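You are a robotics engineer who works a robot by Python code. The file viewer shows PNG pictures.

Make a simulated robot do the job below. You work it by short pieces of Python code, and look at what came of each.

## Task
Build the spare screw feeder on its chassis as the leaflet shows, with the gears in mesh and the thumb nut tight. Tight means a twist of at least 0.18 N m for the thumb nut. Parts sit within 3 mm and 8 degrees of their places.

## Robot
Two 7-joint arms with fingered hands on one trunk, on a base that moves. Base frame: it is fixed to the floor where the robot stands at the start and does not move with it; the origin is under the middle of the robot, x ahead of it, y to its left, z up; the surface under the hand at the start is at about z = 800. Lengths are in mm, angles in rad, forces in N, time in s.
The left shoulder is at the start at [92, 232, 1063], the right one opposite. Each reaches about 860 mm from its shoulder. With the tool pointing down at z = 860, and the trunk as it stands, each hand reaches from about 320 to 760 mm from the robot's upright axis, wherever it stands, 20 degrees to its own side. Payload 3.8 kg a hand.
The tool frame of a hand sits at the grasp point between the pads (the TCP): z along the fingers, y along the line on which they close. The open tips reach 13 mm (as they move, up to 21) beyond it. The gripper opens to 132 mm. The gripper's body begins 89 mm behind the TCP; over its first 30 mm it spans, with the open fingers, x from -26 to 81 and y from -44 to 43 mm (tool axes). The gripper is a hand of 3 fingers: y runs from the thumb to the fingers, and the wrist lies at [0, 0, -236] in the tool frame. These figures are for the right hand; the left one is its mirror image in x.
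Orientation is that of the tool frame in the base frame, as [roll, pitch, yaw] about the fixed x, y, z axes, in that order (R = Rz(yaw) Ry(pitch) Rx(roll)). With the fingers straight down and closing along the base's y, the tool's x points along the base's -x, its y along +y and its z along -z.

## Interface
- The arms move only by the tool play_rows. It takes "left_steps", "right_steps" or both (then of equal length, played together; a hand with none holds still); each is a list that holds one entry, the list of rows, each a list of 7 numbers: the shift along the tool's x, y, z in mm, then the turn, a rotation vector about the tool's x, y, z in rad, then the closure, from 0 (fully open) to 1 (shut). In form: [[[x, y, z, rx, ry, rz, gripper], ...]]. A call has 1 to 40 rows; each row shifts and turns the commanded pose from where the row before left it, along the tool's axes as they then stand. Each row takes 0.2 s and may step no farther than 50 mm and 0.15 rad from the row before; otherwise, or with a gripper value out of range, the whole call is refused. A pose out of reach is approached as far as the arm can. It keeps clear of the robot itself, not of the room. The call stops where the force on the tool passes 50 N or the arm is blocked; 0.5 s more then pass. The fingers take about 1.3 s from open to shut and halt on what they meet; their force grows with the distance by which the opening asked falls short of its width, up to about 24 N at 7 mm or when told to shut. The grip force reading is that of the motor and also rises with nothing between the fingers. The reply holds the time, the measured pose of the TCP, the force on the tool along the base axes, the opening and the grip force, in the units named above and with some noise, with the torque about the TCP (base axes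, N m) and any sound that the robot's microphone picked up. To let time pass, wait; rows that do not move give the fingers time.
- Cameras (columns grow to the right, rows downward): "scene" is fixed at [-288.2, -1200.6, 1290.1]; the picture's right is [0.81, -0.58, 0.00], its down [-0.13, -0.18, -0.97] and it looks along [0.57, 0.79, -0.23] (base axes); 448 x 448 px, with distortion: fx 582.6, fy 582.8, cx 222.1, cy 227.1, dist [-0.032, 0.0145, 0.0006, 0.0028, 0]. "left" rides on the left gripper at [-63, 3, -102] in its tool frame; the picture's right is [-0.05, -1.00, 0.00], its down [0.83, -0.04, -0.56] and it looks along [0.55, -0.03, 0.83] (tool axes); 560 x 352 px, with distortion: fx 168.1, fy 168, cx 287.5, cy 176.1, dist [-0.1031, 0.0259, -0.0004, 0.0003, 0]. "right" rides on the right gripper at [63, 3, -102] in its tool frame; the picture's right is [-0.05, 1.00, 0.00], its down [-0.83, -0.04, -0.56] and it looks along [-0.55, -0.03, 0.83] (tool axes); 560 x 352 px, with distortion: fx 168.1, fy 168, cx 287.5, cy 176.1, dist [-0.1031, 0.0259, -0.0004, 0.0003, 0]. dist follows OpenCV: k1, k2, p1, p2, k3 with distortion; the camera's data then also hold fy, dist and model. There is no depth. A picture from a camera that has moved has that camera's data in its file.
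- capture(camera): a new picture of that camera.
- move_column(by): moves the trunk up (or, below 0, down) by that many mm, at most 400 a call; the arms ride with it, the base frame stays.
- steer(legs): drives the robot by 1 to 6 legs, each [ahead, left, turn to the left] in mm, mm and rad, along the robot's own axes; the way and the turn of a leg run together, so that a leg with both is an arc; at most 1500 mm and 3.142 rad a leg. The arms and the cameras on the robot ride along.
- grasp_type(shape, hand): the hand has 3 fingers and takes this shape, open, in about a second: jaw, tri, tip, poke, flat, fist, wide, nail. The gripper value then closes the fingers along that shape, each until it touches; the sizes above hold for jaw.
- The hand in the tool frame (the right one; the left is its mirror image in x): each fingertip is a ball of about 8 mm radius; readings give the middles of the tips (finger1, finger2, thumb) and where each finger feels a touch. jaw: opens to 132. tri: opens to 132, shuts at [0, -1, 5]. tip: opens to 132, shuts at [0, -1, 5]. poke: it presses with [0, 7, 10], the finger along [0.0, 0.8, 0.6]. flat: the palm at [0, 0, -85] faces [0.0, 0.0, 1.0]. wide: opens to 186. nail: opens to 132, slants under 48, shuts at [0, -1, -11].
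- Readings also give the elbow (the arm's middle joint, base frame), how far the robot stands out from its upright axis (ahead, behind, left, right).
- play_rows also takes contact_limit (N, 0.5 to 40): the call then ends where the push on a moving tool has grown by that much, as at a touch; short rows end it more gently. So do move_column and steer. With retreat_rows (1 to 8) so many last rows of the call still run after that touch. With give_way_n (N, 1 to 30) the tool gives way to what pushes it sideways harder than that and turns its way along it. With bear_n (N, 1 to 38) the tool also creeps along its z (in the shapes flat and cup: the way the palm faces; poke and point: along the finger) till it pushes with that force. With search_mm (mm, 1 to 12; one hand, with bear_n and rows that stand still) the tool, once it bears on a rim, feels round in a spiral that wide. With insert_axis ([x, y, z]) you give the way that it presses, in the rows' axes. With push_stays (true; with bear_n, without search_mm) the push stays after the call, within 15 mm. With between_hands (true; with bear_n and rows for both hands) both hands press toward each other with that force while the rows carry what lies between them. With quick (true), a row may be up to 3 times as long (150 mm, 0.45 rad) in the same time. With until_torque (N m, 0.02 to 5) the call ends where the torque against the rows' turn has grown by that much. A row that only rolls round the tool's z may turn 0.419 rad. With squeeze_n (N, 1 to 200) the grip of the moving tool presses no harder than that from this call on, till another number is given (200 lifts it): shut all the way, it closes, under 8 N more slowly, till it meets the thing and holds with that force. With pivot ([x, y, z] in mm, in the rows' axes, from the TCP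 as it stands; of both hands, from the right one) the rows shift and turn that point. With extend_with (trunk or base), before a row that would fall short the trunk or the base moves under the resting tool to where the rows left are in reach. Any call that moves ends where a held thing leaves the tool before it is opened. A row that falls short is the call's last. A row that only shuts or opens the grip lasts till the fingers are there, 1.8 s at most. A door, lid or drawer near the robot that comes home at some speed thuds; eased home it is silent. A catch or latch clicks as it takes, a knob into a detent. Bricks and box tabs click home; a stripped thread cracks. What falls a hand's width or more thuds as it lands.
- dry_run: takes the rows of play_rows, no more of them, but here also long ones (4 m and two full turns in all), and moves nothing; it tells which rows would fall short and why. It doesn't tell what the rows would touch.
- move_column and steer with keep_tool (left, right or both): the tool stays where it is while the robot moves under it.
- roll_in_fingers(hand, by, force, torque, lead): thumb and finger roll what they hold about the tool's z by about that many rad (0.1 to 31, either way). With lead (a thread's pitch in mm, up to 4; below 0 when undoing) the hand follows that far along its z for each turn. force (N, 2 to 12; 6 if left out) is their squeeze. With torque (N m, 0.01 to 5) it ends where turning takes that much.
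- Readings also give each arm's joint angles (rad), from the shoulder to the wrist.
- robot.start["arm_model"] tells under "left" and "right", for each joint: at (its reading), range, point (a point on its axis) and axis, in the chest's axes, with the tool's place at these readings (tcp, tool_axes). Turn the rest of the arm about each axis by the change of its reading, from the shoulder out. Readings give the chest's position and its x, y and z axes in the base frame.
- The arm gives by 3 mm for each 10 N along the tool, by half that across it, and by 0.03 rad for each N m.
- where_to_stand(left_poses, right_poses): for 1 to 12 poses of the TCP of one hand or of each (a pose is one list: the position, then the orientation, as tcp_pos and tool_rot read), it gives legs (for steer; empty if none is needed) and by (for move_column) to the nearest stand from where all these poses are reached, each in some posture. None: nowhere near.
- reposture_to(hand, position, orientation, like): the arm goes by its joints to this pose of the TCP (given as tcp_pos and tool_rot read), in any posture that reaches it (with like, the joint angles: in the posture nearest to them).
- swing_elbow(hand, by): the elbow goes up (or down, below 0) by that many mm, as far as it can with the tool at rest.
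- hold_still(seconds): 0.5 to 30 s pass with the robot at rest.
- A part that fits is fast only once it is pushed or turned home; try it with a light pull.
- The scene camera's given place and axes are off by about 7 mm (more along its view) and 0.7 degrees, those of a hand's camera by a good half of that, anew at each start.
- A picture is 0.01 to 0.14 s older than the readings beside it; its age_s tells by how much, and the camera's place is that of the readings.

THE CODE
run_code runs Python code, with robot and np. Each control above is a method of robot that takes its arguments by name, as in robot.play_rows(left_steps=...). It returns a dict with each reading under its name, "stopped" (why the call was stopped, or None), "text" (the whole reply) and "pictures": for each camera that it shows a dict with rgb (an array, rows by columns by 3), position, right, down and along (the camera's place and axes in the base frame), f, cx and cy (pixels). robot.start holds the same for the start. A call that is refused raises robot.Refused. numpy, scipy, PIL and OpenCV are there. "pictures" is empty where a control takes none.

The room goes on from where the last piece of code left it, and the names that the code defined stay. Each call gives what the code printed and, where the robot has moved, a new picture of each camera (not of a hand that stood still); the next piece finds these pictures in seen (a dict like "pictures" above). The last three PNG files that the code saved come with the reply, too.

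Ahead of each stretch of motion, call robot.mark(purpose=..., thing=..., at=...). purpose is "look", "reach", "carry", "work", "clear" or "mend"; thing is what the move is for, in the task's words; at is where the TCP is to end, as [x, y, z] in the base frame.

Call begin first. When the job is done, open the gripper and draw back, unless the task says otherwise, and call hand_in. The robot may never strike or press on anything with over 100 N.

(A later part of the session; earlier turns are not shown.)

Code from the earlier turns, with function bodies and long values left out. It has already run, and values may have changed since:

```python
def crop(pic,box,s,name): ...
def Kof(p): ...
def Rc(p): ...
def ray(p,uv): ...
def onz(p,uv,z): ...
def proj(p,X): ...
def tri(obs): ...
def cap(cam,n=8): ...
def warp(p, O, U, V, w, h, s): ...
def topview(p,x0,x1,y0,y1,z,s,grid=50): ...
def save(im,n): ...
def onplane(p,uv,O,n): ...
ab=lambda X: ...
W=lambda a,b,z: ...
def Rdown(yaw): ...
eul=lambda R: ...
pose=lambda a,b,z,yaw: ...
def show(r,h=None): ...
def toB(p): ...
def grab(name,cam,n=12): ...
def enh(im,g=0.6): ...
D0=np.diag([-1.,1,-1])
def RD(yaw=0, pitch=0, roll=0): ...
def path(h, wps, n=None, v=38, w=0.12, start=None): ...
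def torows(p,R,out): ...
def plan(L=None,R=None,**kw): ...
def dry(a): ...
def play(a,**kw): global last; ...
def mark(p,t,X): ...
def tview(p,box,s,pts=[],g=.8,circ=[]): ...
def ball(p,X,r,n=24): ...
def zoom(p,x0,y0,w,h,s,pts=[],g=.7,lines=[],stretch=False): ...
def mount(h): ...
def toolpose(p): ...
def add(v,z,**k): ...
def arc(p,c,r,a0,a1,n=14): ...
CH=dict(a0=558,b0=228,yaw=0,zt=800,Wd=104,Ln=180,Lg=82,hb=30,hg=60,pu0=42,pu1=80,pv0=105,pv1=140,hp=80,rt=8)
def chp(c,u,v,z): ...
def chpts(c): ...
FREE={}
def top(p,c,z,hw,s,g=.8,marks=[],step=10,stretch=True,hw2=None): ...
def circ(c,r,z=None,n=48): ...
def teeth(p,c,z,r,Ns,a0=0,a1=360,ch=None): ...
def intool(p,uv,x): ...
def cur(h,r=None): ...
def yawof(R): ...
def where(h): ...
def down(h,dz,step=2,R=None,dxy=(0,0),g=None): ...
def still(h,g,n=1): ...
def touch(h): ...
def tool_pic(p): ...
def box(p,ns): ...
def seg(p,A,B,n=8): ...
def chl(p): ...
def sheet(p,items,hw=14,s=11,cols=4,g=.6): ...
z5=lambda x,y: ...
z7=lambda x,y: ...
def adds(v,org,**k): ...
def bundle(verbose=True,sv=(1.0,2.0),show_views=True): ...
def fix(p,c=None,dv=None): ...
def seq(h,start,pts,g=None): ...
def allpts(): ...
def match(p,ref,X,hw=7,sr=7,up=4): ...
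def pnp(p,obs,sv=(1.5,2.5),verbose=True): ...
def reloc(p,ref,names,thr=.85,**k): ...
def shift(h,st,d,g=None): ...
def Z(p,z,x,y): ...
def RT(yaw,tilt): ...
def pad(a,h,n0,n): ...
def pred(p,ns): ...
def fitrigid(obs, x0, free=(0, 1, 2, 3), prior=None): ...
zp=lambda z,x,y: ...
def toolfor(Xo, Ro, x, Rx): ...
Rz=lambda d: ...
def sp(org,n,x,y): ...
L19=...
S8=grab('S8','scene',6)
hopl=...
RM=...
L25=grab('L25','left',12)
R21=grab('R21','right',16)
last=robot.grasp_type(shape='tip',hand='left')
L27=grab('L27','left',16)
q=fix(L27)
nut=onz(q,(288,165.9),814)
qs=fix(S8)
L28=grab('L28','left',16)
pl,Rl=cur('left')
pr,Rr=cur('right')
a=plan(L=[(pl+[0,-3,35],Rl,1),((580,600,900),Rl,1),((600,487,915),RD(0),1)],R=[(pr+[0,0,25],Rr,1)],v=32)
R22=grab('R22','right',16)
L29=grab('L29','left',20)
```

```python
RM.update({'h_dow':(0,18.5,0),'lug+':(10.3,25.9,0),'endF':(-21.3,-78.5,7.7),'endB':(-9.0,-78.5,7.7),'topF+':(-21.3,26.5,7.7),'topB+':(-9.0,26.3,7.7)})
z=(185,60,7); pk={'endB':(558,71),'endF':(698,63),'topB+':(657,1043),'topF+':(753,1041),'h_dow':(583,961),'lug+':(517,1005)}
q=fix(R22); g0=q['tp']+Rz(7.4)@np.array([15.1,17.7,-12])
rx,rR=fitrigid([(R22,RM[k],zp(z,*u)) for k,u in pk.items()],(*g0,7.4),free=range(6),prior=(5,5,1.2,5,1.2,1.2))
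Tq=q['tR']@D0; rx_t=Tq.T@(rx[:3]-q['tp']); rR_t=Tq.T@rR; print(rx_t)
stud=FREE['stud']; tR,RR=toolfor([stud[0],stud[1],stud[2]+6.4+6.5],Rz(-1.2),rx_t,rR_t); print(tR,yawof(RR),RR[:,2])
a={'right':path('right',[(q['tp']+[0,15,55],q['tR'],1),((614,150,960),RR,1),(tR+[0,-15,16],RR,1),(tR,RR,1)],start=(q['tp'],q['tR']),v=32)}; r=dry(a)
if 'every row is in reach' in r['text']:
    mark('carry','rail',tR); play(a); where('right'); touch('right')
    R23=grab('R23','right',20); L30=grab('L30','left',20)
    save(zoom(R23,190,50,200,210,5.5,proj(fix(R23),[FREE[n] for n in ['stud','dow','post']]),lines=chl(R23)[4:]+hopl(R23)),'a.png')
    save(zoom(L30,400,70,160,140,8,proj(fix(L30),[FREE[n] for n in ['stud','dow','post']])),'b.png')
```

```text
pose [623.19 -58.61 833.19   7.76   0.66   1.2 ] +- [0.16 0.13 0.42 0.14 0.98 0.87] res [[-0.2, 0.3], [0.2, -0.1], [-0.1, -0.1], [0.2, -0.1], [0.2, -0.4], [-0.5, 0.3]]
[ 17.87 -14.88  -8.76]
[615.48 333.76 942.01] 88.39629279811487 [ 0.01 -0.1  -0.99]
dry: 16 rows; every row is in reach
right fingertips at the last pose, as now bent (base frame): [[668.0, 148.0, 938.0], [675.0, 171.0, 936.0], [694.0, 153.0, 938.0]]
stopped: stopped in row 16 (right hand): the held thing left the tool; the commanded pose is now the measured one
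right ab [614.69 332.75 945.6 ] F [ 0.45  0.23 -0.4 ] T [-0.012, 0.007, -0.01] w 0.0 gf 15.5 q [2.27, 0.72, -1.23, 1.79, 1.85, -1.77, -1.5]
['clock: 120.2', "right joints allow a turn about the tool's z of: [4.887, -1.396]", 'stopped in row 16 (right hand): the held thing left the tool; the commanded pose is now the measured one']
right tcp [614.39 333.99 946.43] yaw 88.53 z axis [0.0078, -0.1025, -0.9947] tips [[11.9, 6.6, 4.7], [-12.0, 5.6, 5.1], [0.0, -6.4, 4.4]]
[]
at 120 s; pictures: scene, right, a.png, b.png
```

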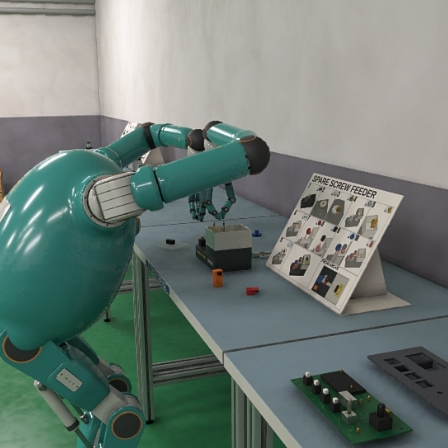

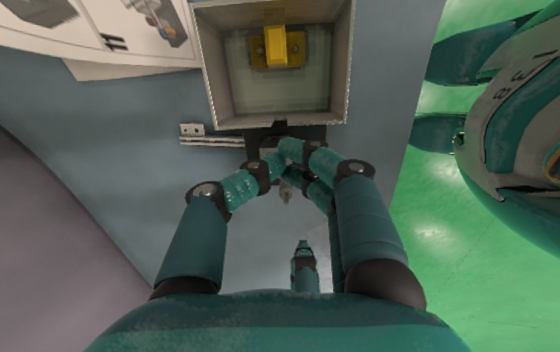

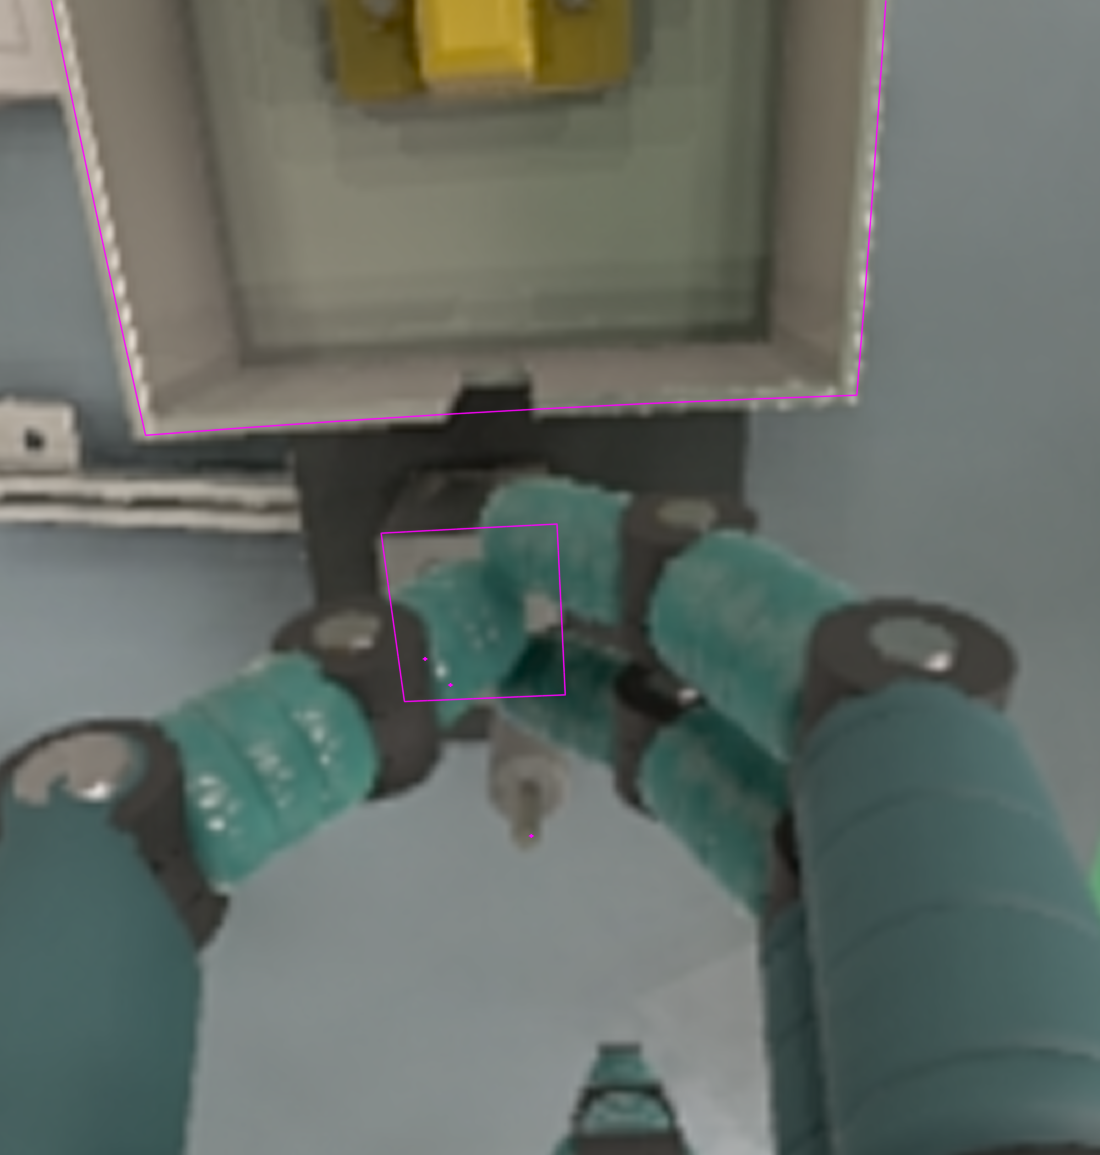

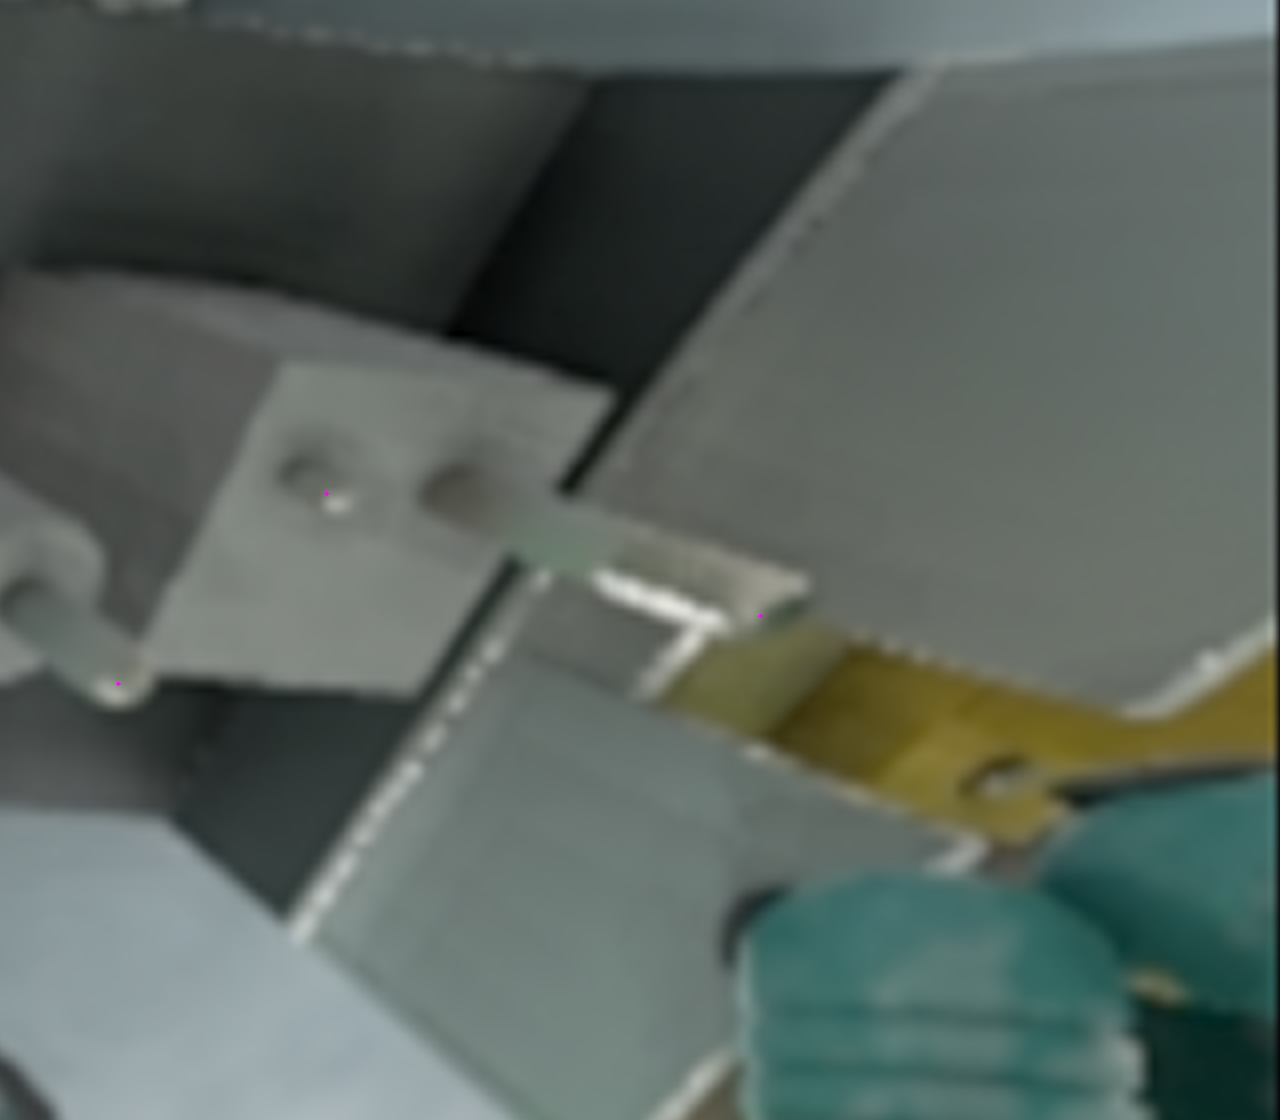

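```python
S9=grab('S9','scene',6); print(last['text'][-600:])
save(zoom(L30,320,0,180,110,7,g=.7),'a.png'); save(zoom(R23,160,95,110,75,11,g=.8),'b.png'); save(zoom(S9,185,205,110,95,10),'c.png')
```

```text
ps: [[11.9, 6.6, 4.7], [-12.0, 5.6, 5.1], [0.0, -6.4, 4.4]]
right_joint angles: [2.267, 0.716, -1.234, 1.794, 1.852, -1.766, -1.504]
right_elbow: [591.8, -103.2, 1140.8]
right joints allow a turn about the tool's z of: [4.887, -1.396]
trunk travel left (down, up): [-350.0, 132.0]
robot x, y, heading: [276.1, 264.9, -0.269]
stands out: [497.0, 280.0, 506.0, 325.0]
chest position: [320.5, 254.6, 1049.0]
chest axes: [[0.8421, -0.2326, -0.4865], [0.2663, 0.9639, 0.0], [0.4689, -0.1296, 0.8737]]
stopped in row 16 (right hand): the held thing left the tool; the commanded pose is now the measured one
at 120 s; pictures: a.png, b.png, c.png
```

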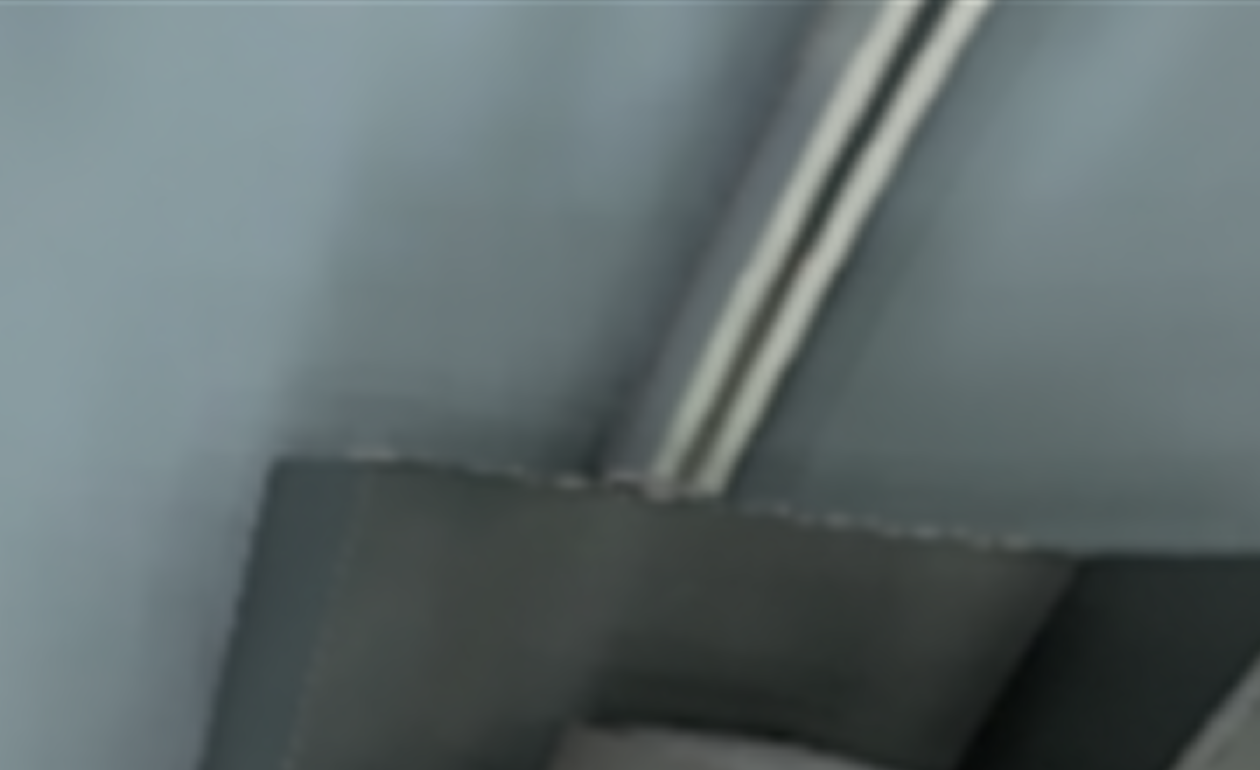

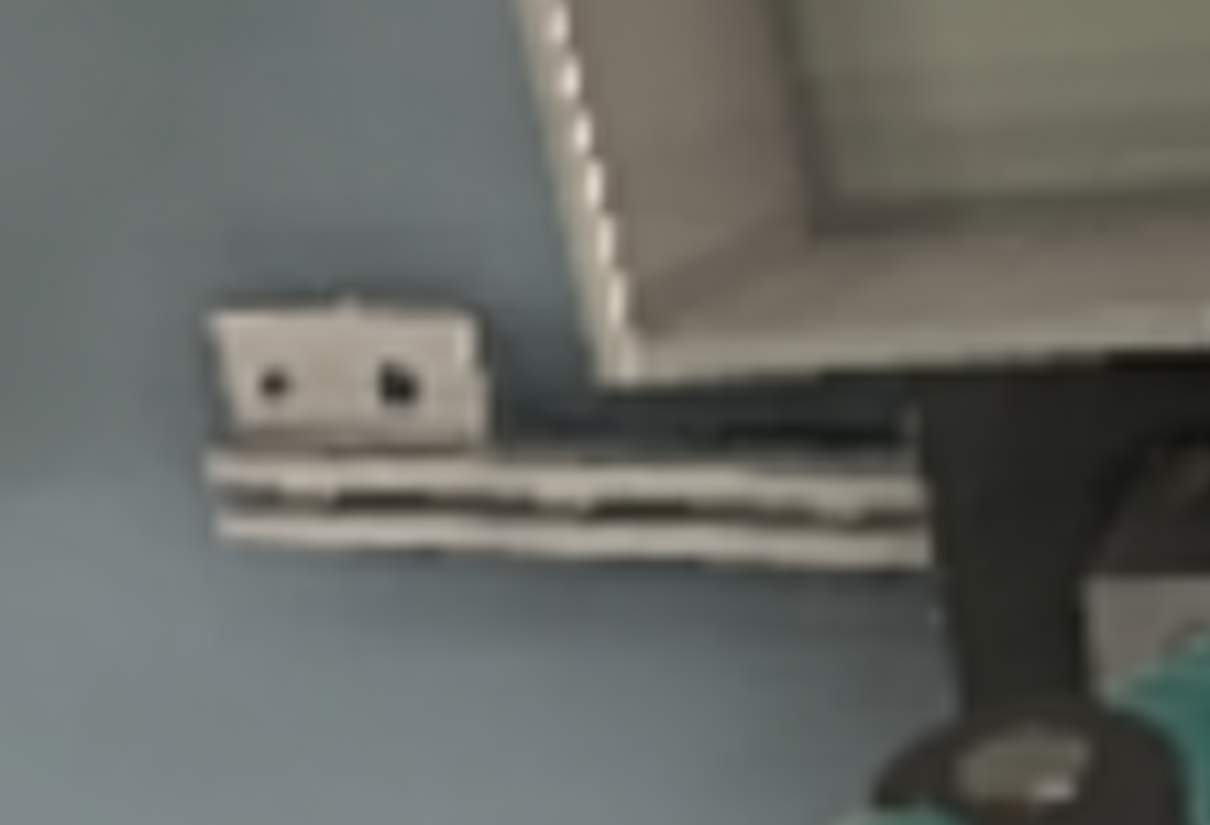

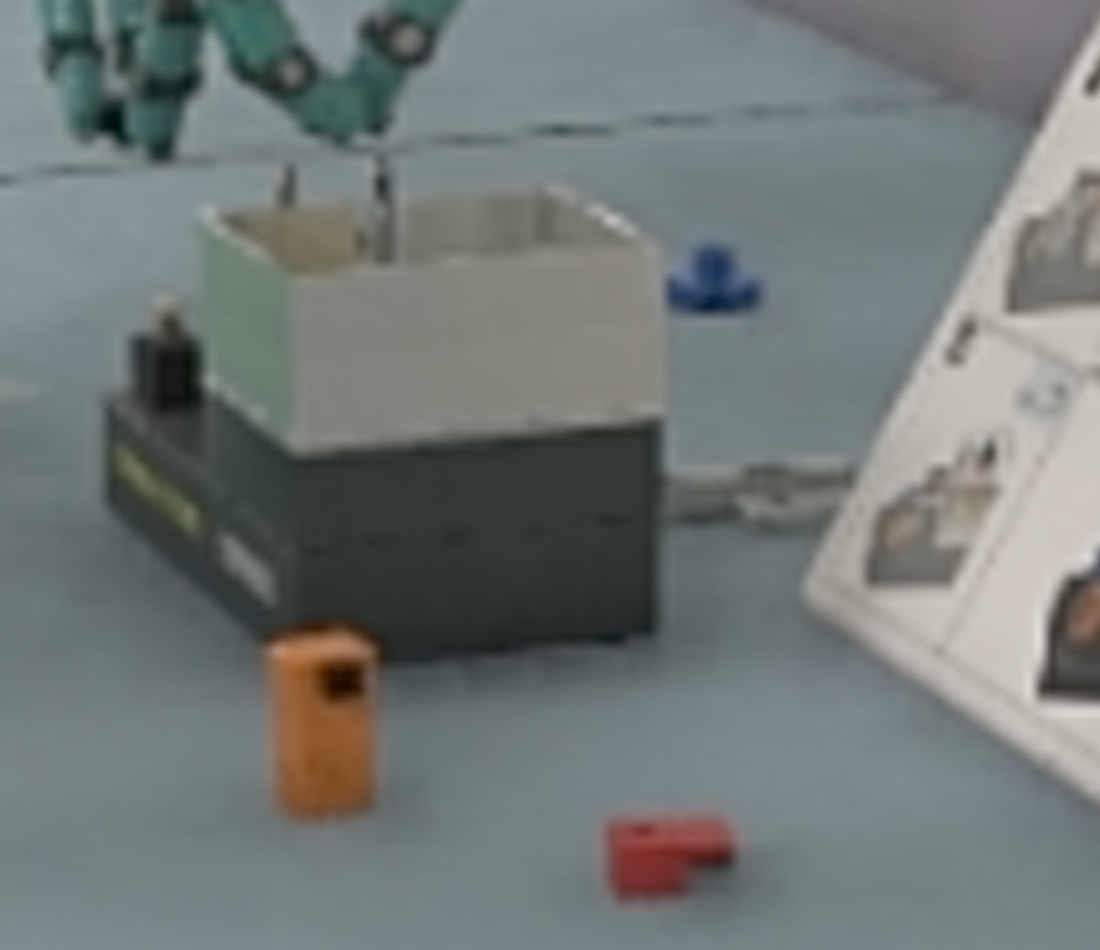

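```python
z=(160,95,11); pk={'h_stud':(398,385),'h_dow':(273,384),'lug+':(207,313),'lug-':(478,313),'topF+':(215,538),'topB+':(203,455)}
rx,rR=fitrigid([(R23,RM[k],zp(z,*u)) for k,u in pk.items()],(748,330,806.6,-94),prior=(20,20,.7,10))
print('end',rx[:3]+rR@np.array([-15,-78.5,0]),'chassis back',chp(CH,CH['Wd'],122,0))
RR=RT(90+rx[3],-4); tR=rx[:3]+rR@np.array([-15.1,-18.5,0]); tR[2]=811.5; tR=tR-RR@np.array([0,-.5,5]); print(tR)
a=plan(R=[((690,340,955),RT(35,-4),.85),((tR[0],tR[1],925),RR,.75),(tR+[0,0,45],RR,.74),(tR+[0,0,18],RR,.74)],v=30); r=dry(a)
if 'every row is in reach' in r['text']:
    mark('mend','rail',tR+[0,0,18]); play(a); where('right')
    R24=grab('R24','right',16); save(zoom(R24,215,40,150,180,6,g=.8),'a.png')
```

```text
pose [754.41 327.57 806.78 -98.25   0.     0.  ] +- [0.55 0.33 0.7  0.78] res [[-0.1, 0.2], [0.0, -0.2], [0.3, -0.6], [-0.8, 0.3], [0.5, 0.1], [0.0, 0.0]]
end [678.87 353.68 806.78] chassis back [670.39 347.02 803.08]
[738.68 345.62 816.49]
dry: 19 rows; every row is in reach
right fingertips at the last pose, as now bent (base frame): [[795.0, 141.0, 831.0], [817.0, 131.0, 828.0], [802.0, 127.0, 831.0]]
stopped: None
right ab [738.38 344.67 832.5 ] F [ 0.52 -0.37 -0.2 ] T [0.039, 0.011, 0.0] w 34.1 gf 0.1 q [2.14, 0.61, -1.46, 1.31, 1.78, -1.5, -0.27]
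['clock: 124.5', "right joints allow a turn about the tool's z of: [3.316, -2.618]"]
right tcp [738.17 344.61 833.48] yaw -8.11 z axis [-0.0684, 0.0024, -0.9977] tips [[11.7, 24.8, 5.4], [-11.9, 24.7, 5.2], [0.0, -25.7, 3.6]]
at 125 s; pictures: scene, right, a.png
```

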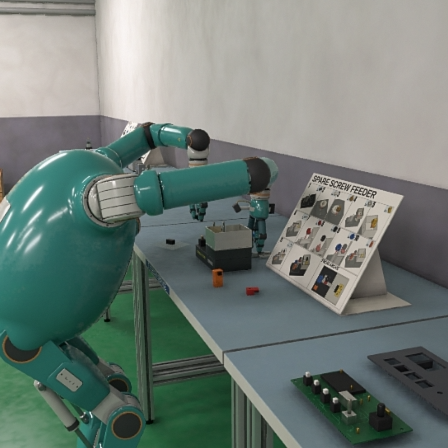

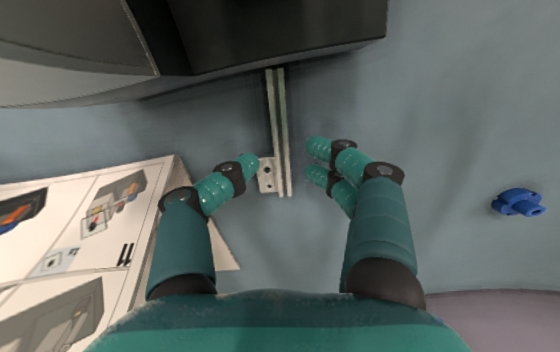

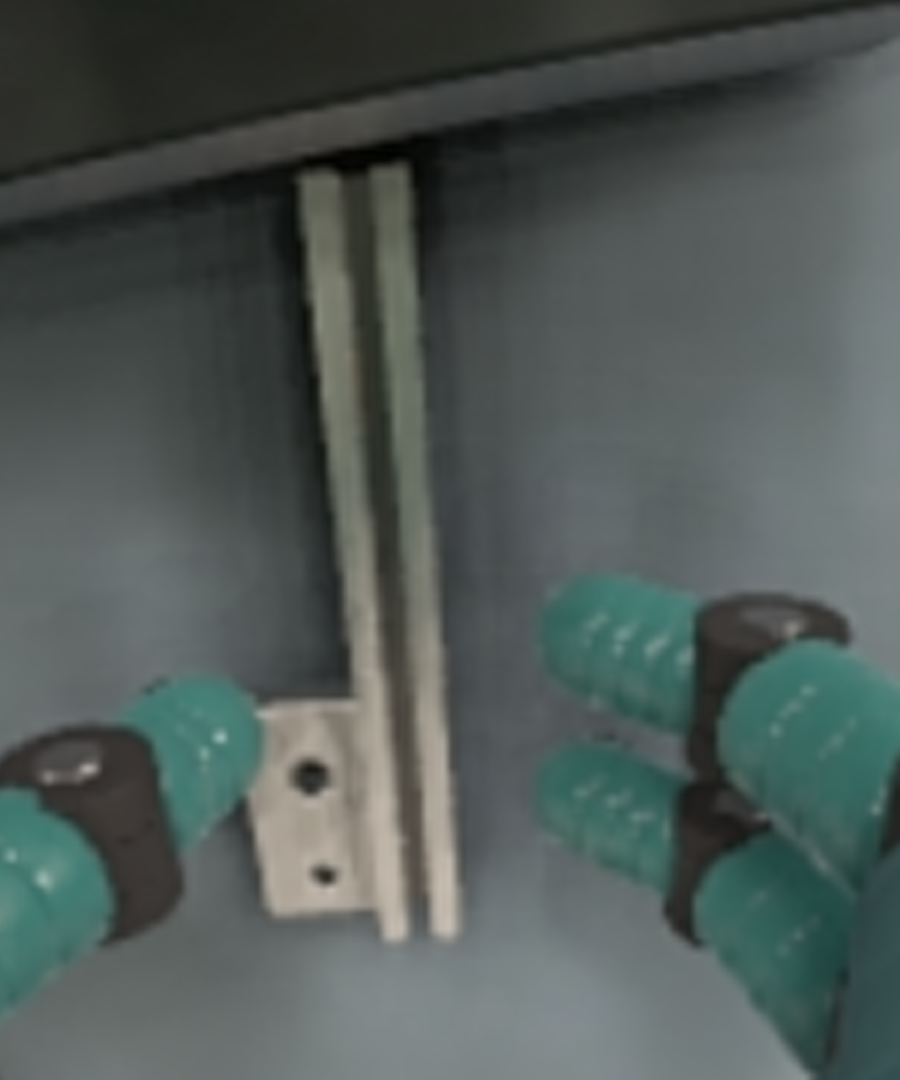

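```python
z=(215,40,6); pk={'h_stud':(311,776),'h_dow':(324,875),'lug+':(270,917),'endF':(411,162),'endB':(299,171),'topF+':(463,939),'topB+':(384,942)}
rx,rR=fitrigid([(R24,RM[k],zp(z,*u)) for k,u in pk.items()],(754,328,806.6,-98),prior=(20,20,1.5,10))
q=fix(R24); st=(q['tp'],q['tR'])
RR=RT(90+rx[3],-4); tR=rx[:3]+rR@np.array([-15.15,-18.7,0]); tR[2]=rx[2]+3.5; tR=tR-RR@np.array([0,-.3,5]); print(tR,st[0])
mark('mend','rail',tR)
dz=st[0][2]-tR[2]
play(seq('right',st,[(tR+[0,0,d],RR) for d in [dz-3,dz-7,dz-11,4.5,3,1.8,.6,-.6,-1.8,-3]],g=.77),contact_limit=2.5); where('right'); touch('right')
R25=grab('R25','right',12); save(zoom(R25,215,40,150,180,6,g=.8),'a.png')
```

```text
pose [751.05 326.94 809.56 -97.34   0.     0.  ] +- [0.13 0.13 0.31 0.13] res [[0.1, -0.3], [0.3, 0.2], [-0.1, -0.1], [-0.1, 0.0], [0.0, 0.1], [-0.2, 0.1], [-0.1, -0.0]]
[734.83 344.6  818.04] [738.17 344.61 833.48]
stopped: None
right ab [734.63 343.61 815.5 ] F [-0.49  0.28  0.6 ] T [-0.003, 0.01, -0.01] w 29.8 gf 0.1 q [2.11, 0.62, -1.46, 1.33, 1.77, -1.48, -0.28]
['clock: 127.0', "right joints allow a turn about the tool's z of: [3.316, -2.618]"]
right tcp [735.13 344.15 816.78] yaw -7.62 z axis [-0.0749, 0.015, -0.9971] tips [[11.9, 23.2, 5.3], [-11.5, 22.7, 5.5], [-0.5, -24.2, 3.9]]
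['right_touch: [-, -, [-8.0, -24.5, 8.2]]']
at 127 s; pictures: scene, right, a.png
```

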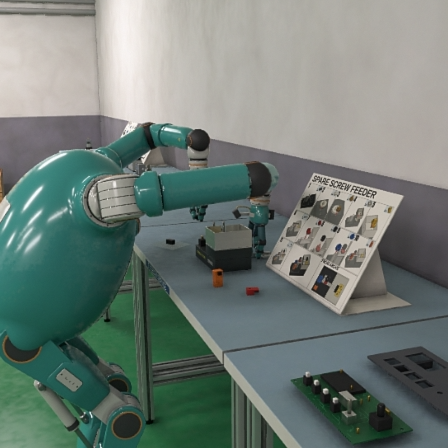

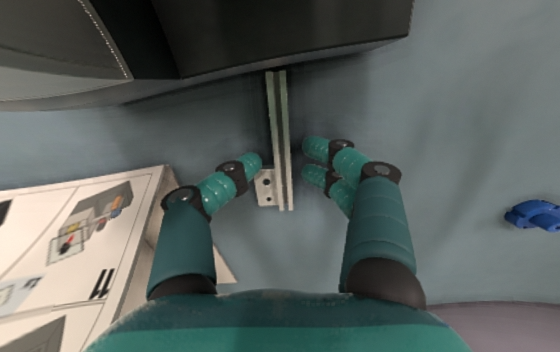

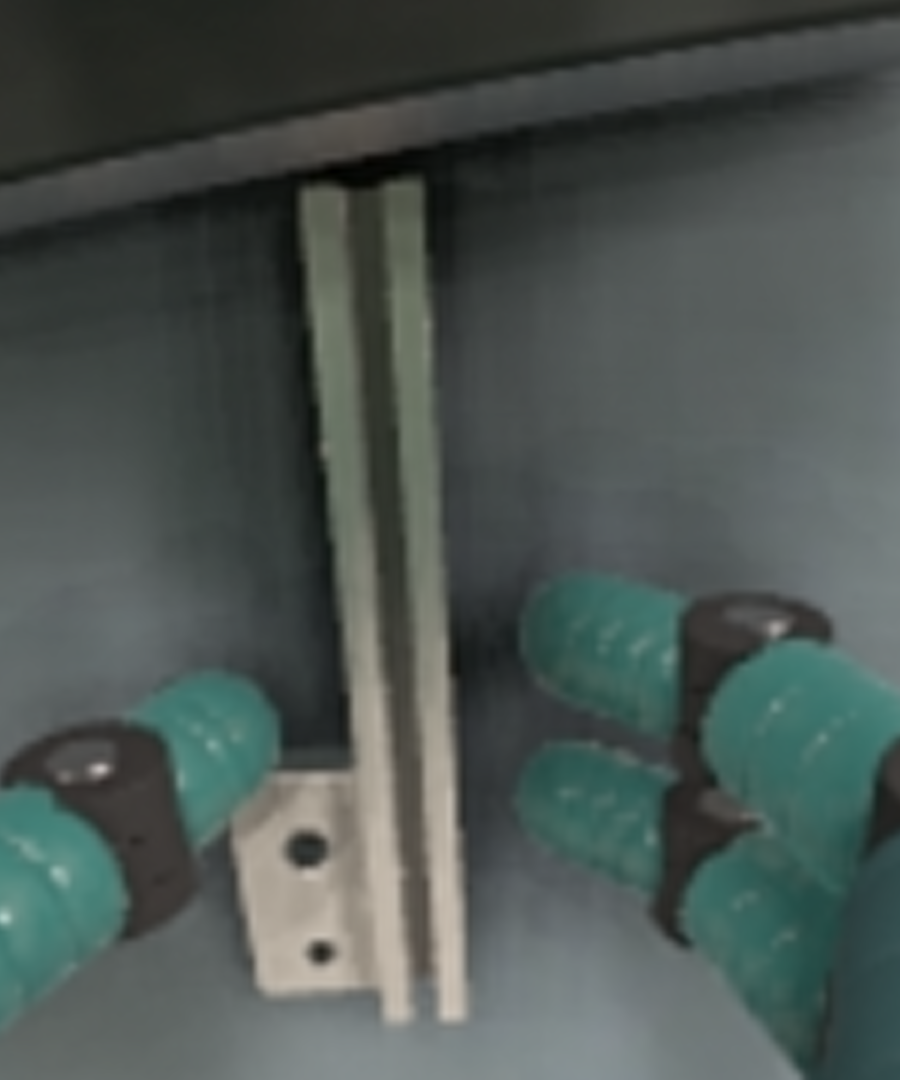

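```python
play({'right':[[-.5,0,-.6,0,0,0,.8],[0,0,0,0,0,0,1]]},squeeze_n=18); where('right'); touch('right')
R26=grab('R26','right',16); save(zoom(R26,215,40,150,180,6,g=.8),'a.png')
```

```text
stopped: None
right ab [735.77 343.62 817.2 ] F [-1.22 -0.45  1.9 ] T [0.029, 0.008, -0.03] w 16.1 gf 17.7 q [2.11, 0.62, -1.46, 1.32, 1.77, -1.48, -0.28]
['clock: 128.3', "right joints allow a turn about the tool's z of: [3.316, -2.618]"]
right tcp [736.25 343.56 816.55] yaw -7.69 z axis [-0.0735, 0.0154, -0.9972] tips [[11.6, 12.9, 3.8], [-12.6, 13.1, 4.3], [-0.4, -10.8, 1.3]]
['right_touch: [[11.1, 6.9, 3.5], [-11.9, 7.4, 5.1], [-0.5, -4.8, 3.3]]']
at 128 s; pictures: scene, right, a.png
```

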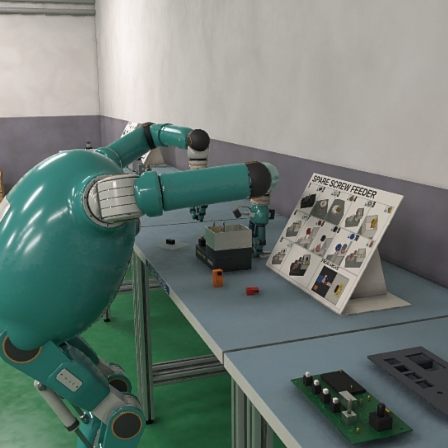

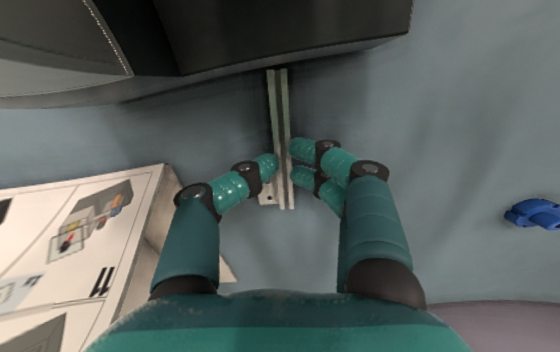

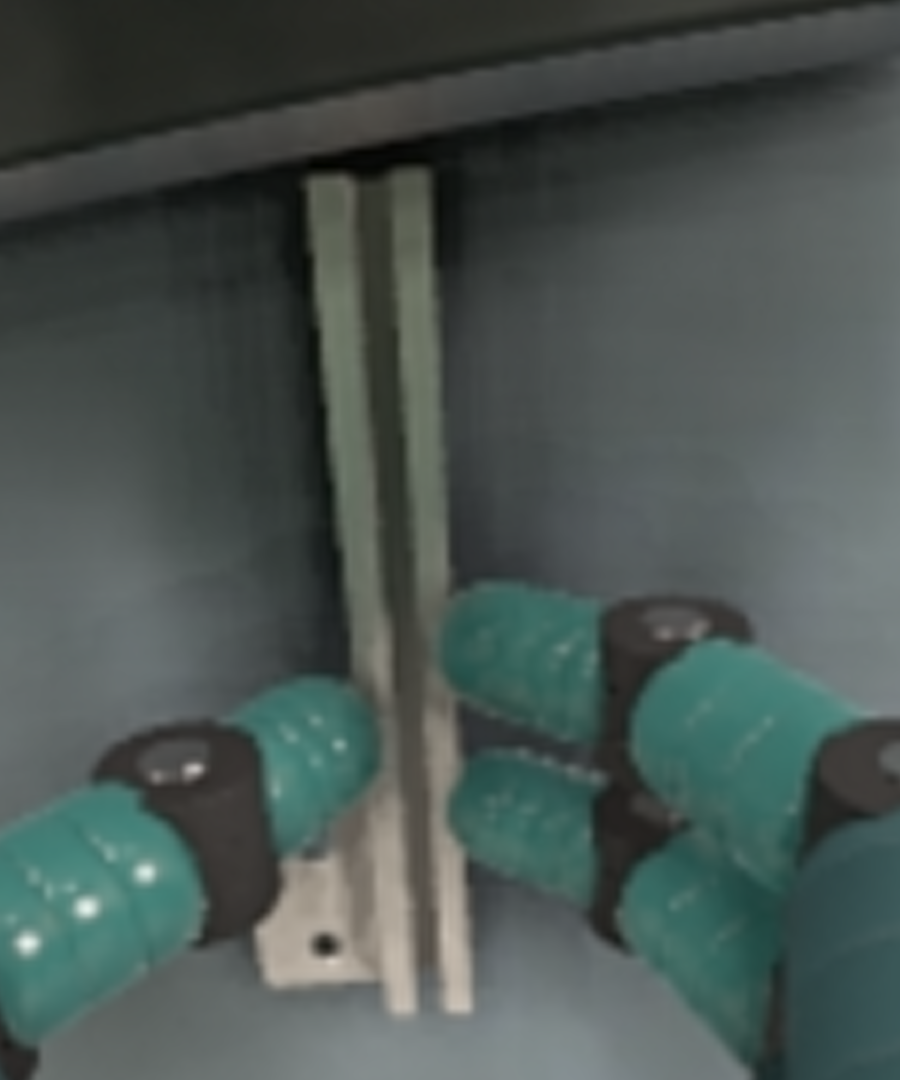

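```python
mark('mend','rail',(734.8,343.8,815))
play({'right':[[0,0,0,0,0,0,.85],[1.4,0,0,-0.052,0,0,.85],[0,0,0,0,-0.017,0,.85]]}); where('right'); touch('right')
play({'right':[[0,0,.8,0,0,0,.85]]*5},contact_limit=2); where('right'); touch('right')
R27=grab('R27','right',12); save(zoom(R27,235,110,100,110,9,g=.8),'a.png')
```

```text
stopped: None
right ab [733.17 343.62 816.4 ] F [-0.33 -0.3   0.1 ] T [-0.063, 0.003, 0.01] w 19.8 gf 0.0 q [2.09, 0.66, -1.45, 1.39, 1.75, -1.43, -0.26]
['clock: 129.7', "right joints allow a turn about the tool's z of: [3.316, -2.618]"]
right tcp [734.21 343.91 815.67] yaw -7.62 z axis [-0.0524, 0.0617, -0.9967] tips [[11.9, 15.2, 3.8], [-12.2, 14.6, 4.2], [0.2, -12.2, 0.8]]
['right_touch: [-, -, [0.3, -5.1, 1.9]]']
stopped: stopped in row 5 (right hand): the force on the tool changed by as much as was asked; the commanded pose now lies on the row's line, as far along as the tool got
right ab [734.03 344.27 813.  ] F [0.81 0.44 0.7 ] T [-0.011, -0.034, 0.0] w 19.8 gf 0.0 q [2.09, 0.65, -1.45, 1.39, 1.75, -1.43, -0.26]
['clock: 131.3', "right joints allow a turn about the tool's z of: [3.316, -2.618]", "stopped in row 5 (right hand): the force on the tool changed by as much as was asked; the commanded pose now lies on the row's line, as far along as the tool got"]
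right tcp [734.12 344.3  813.48] yaw -7.52 z axis [-0.0524, 0.0607, -0.9968] tips [[11.9, 15.2, 3.8], [-12.2, 14.6, 4.2], [0.2, -12.2, 0.8]]
['right_touch: [-, -, [-3.6, -8.9, 3.0]]']
at 131 s; pictures: scene, right, a.png
```

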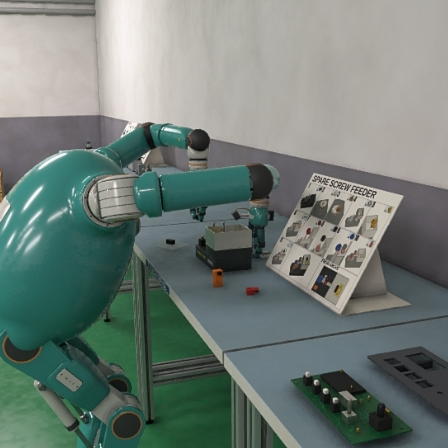

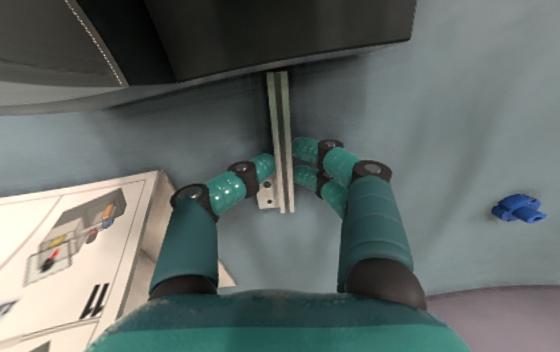

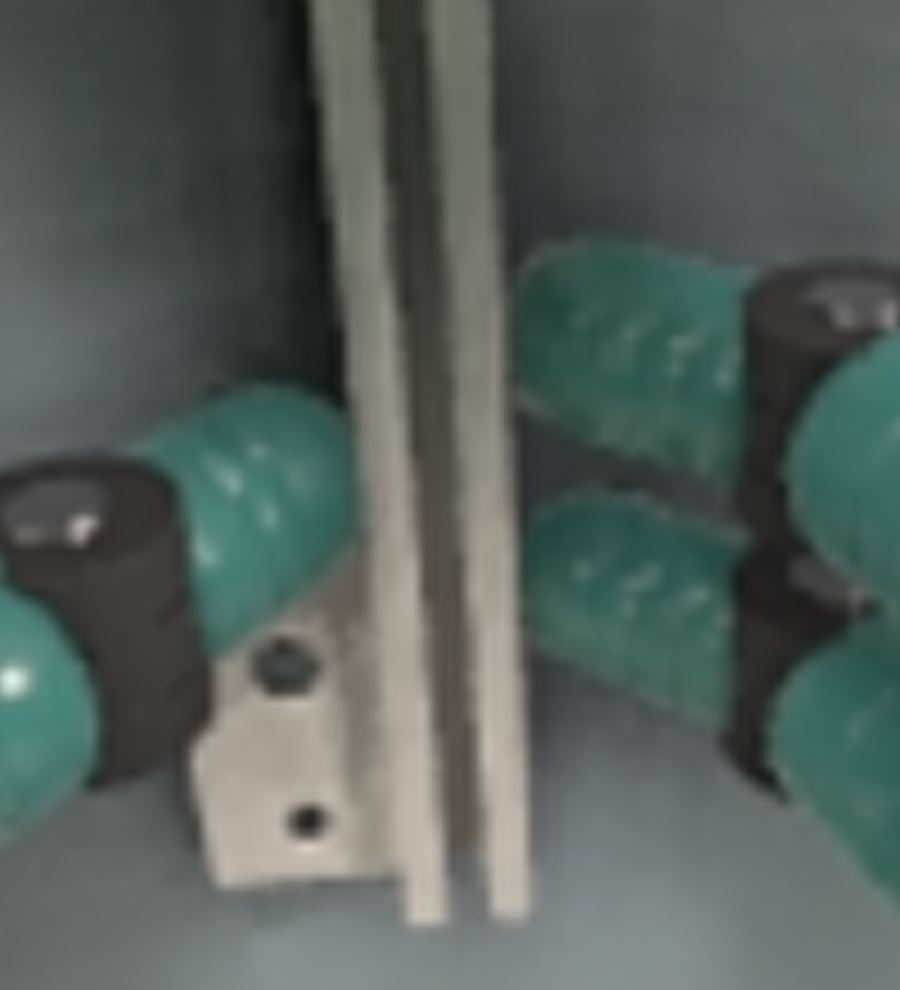

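```python
play(still('right',1),squeeze_n=14); where('right'); touch('right')
R28=grab('R28','right',16); save(zoom(R28,235,110,100,110,9,g=.8),'a.png')
```

```text
stopped: None
right ab [734.36 344.57 815.2 ] F [-0.28  1.37  3.1 ] T [-0.063, 0.003, -0.01] w 12.0 gf 0.0 q [2.09, 0.65, -1.45, 1.39, 1.75, -1.43, -0.26]
['clock: 132.1', "right joints allow a turn about the tool's z of: [3.316, -2.618]"]
right tcp [734.26 344.37 814.17] yaw -7.49 z axis [-0.0526, 0.0627, -0.9966] tips [[11.5, 11.0, 4.8], [-12.5, 11.2, 5.6], [-0.6, -16.2, 3.4]]
['right_touch: [[11.2, 2.9, 5.7], [-11.2, 4.2, 5.3], [-4.6, -17.0, 12.1]]']
at 132 s; pictures: scene, right, a.png
```

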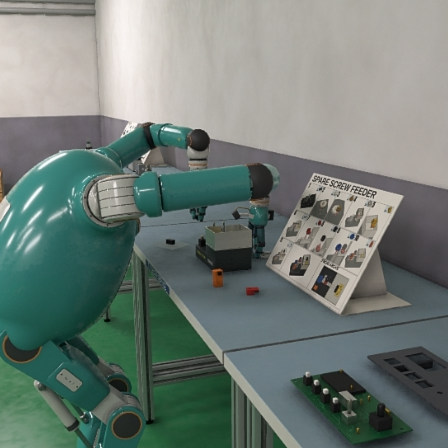

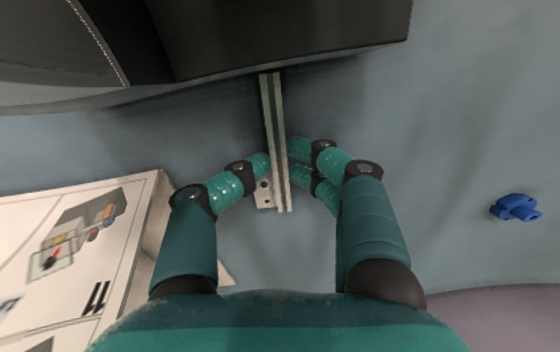

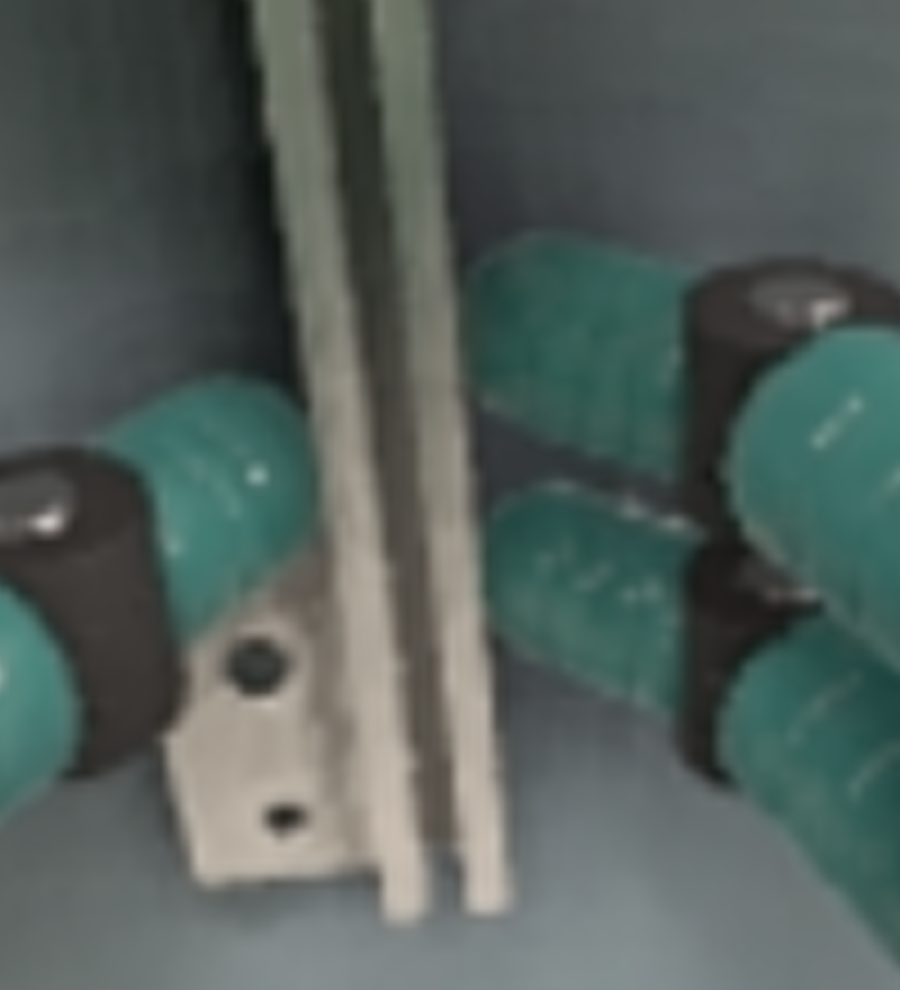

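```python
play({'right':[[0,0,-.5,0,0,0,1],[0,0,0,0,0,0,1],[0,0,0,0,0,0,1]]}); where('right'); touch('right')
R28=grab('R28','right',16); save(zoom(R28,235,110,100,110,9,g=.8),'a.png')
```

```text
stopped: None
right ab [734.51 344.41 814.9 ] F [ 0.33 -0.43  2.2 ] T [-0.033, -0.03, 0.02] w 9.6 gf 13.8 q [2.09, 0.65, -1.45, 1.39, 1.75, -1.43, -0.26]
['clock: 133.1', "right joints allow a turn about the tool's z of: [3.316, -2.618]"]
right tcp [734.3  344.13 813.84] yaw -7.51 z axis [-0.0532, 0.0613, -0.9967] tips [[12.1, 7.7, 4.3], [-11.5, 9.1, 5.3], [0.0, -14.4, 2.8]]
['right_touch: [[10.9, 3.6, 5.7], [-12.0, 4.4, 4.8], [0.1, -9.9, 4.0]]']
at 133 s; pictures: scene, a.png
```

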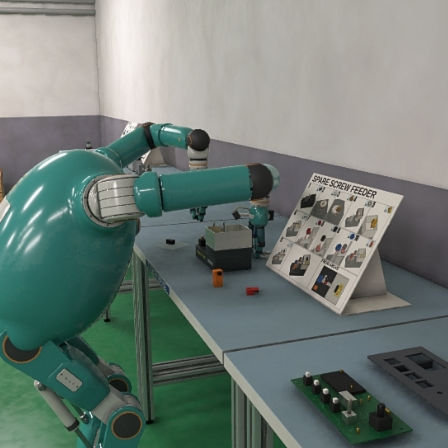

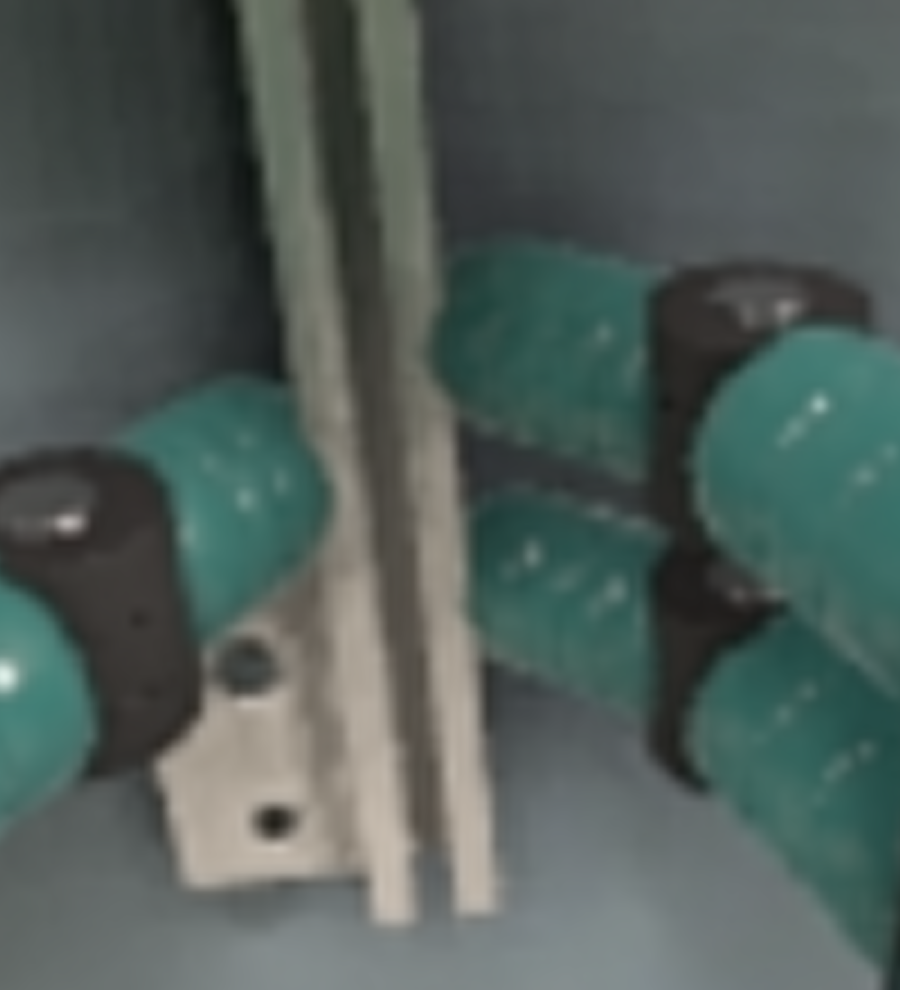

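```python
pr,Rr=cur('right'); mark('mend','rail',pr+[3,0,30])
play(plan(R=[(pr+[3,0,30],Rr,1)],v=8)); where('right'); touch('right')
R29=grab('R29','right',16); save(np.hstack([zoom(R28,240,60,70,160,7,g=.9),zoom(R29,240,60,70,160,7,g=.9)]),'a.png')
```

```text
stopped: None
right ab [736.47 345.17 845.5 ] F [ 0.19  0.05 -1.1 ] T [-0.012, 0.007, -0.02] w 9.3 gf 13.9 q [2.13, 0.66, -1.42, 1.38, 1.78, -1.48, -0.27]
['clock: 134.3', "right joints allow a turn about the tool's z of: [3.316, -2.618]"]
right tcp [736.39 343.75 844.4 ] yaw -7.47 z axis [-0.0537, 0.0625, -0.9966] tips [[12.1, 7.7, 4.3], [-11.5, 9.1, 5.3], [0.0, -14.4, 2.8]]
['right_touch: [[10.6, 3.8, 5.0], [-11.8, 3.5, 5.4], [-0.2, -9.1, 4.2]]']
at 134 s; pictures: scene, right, a.png
```

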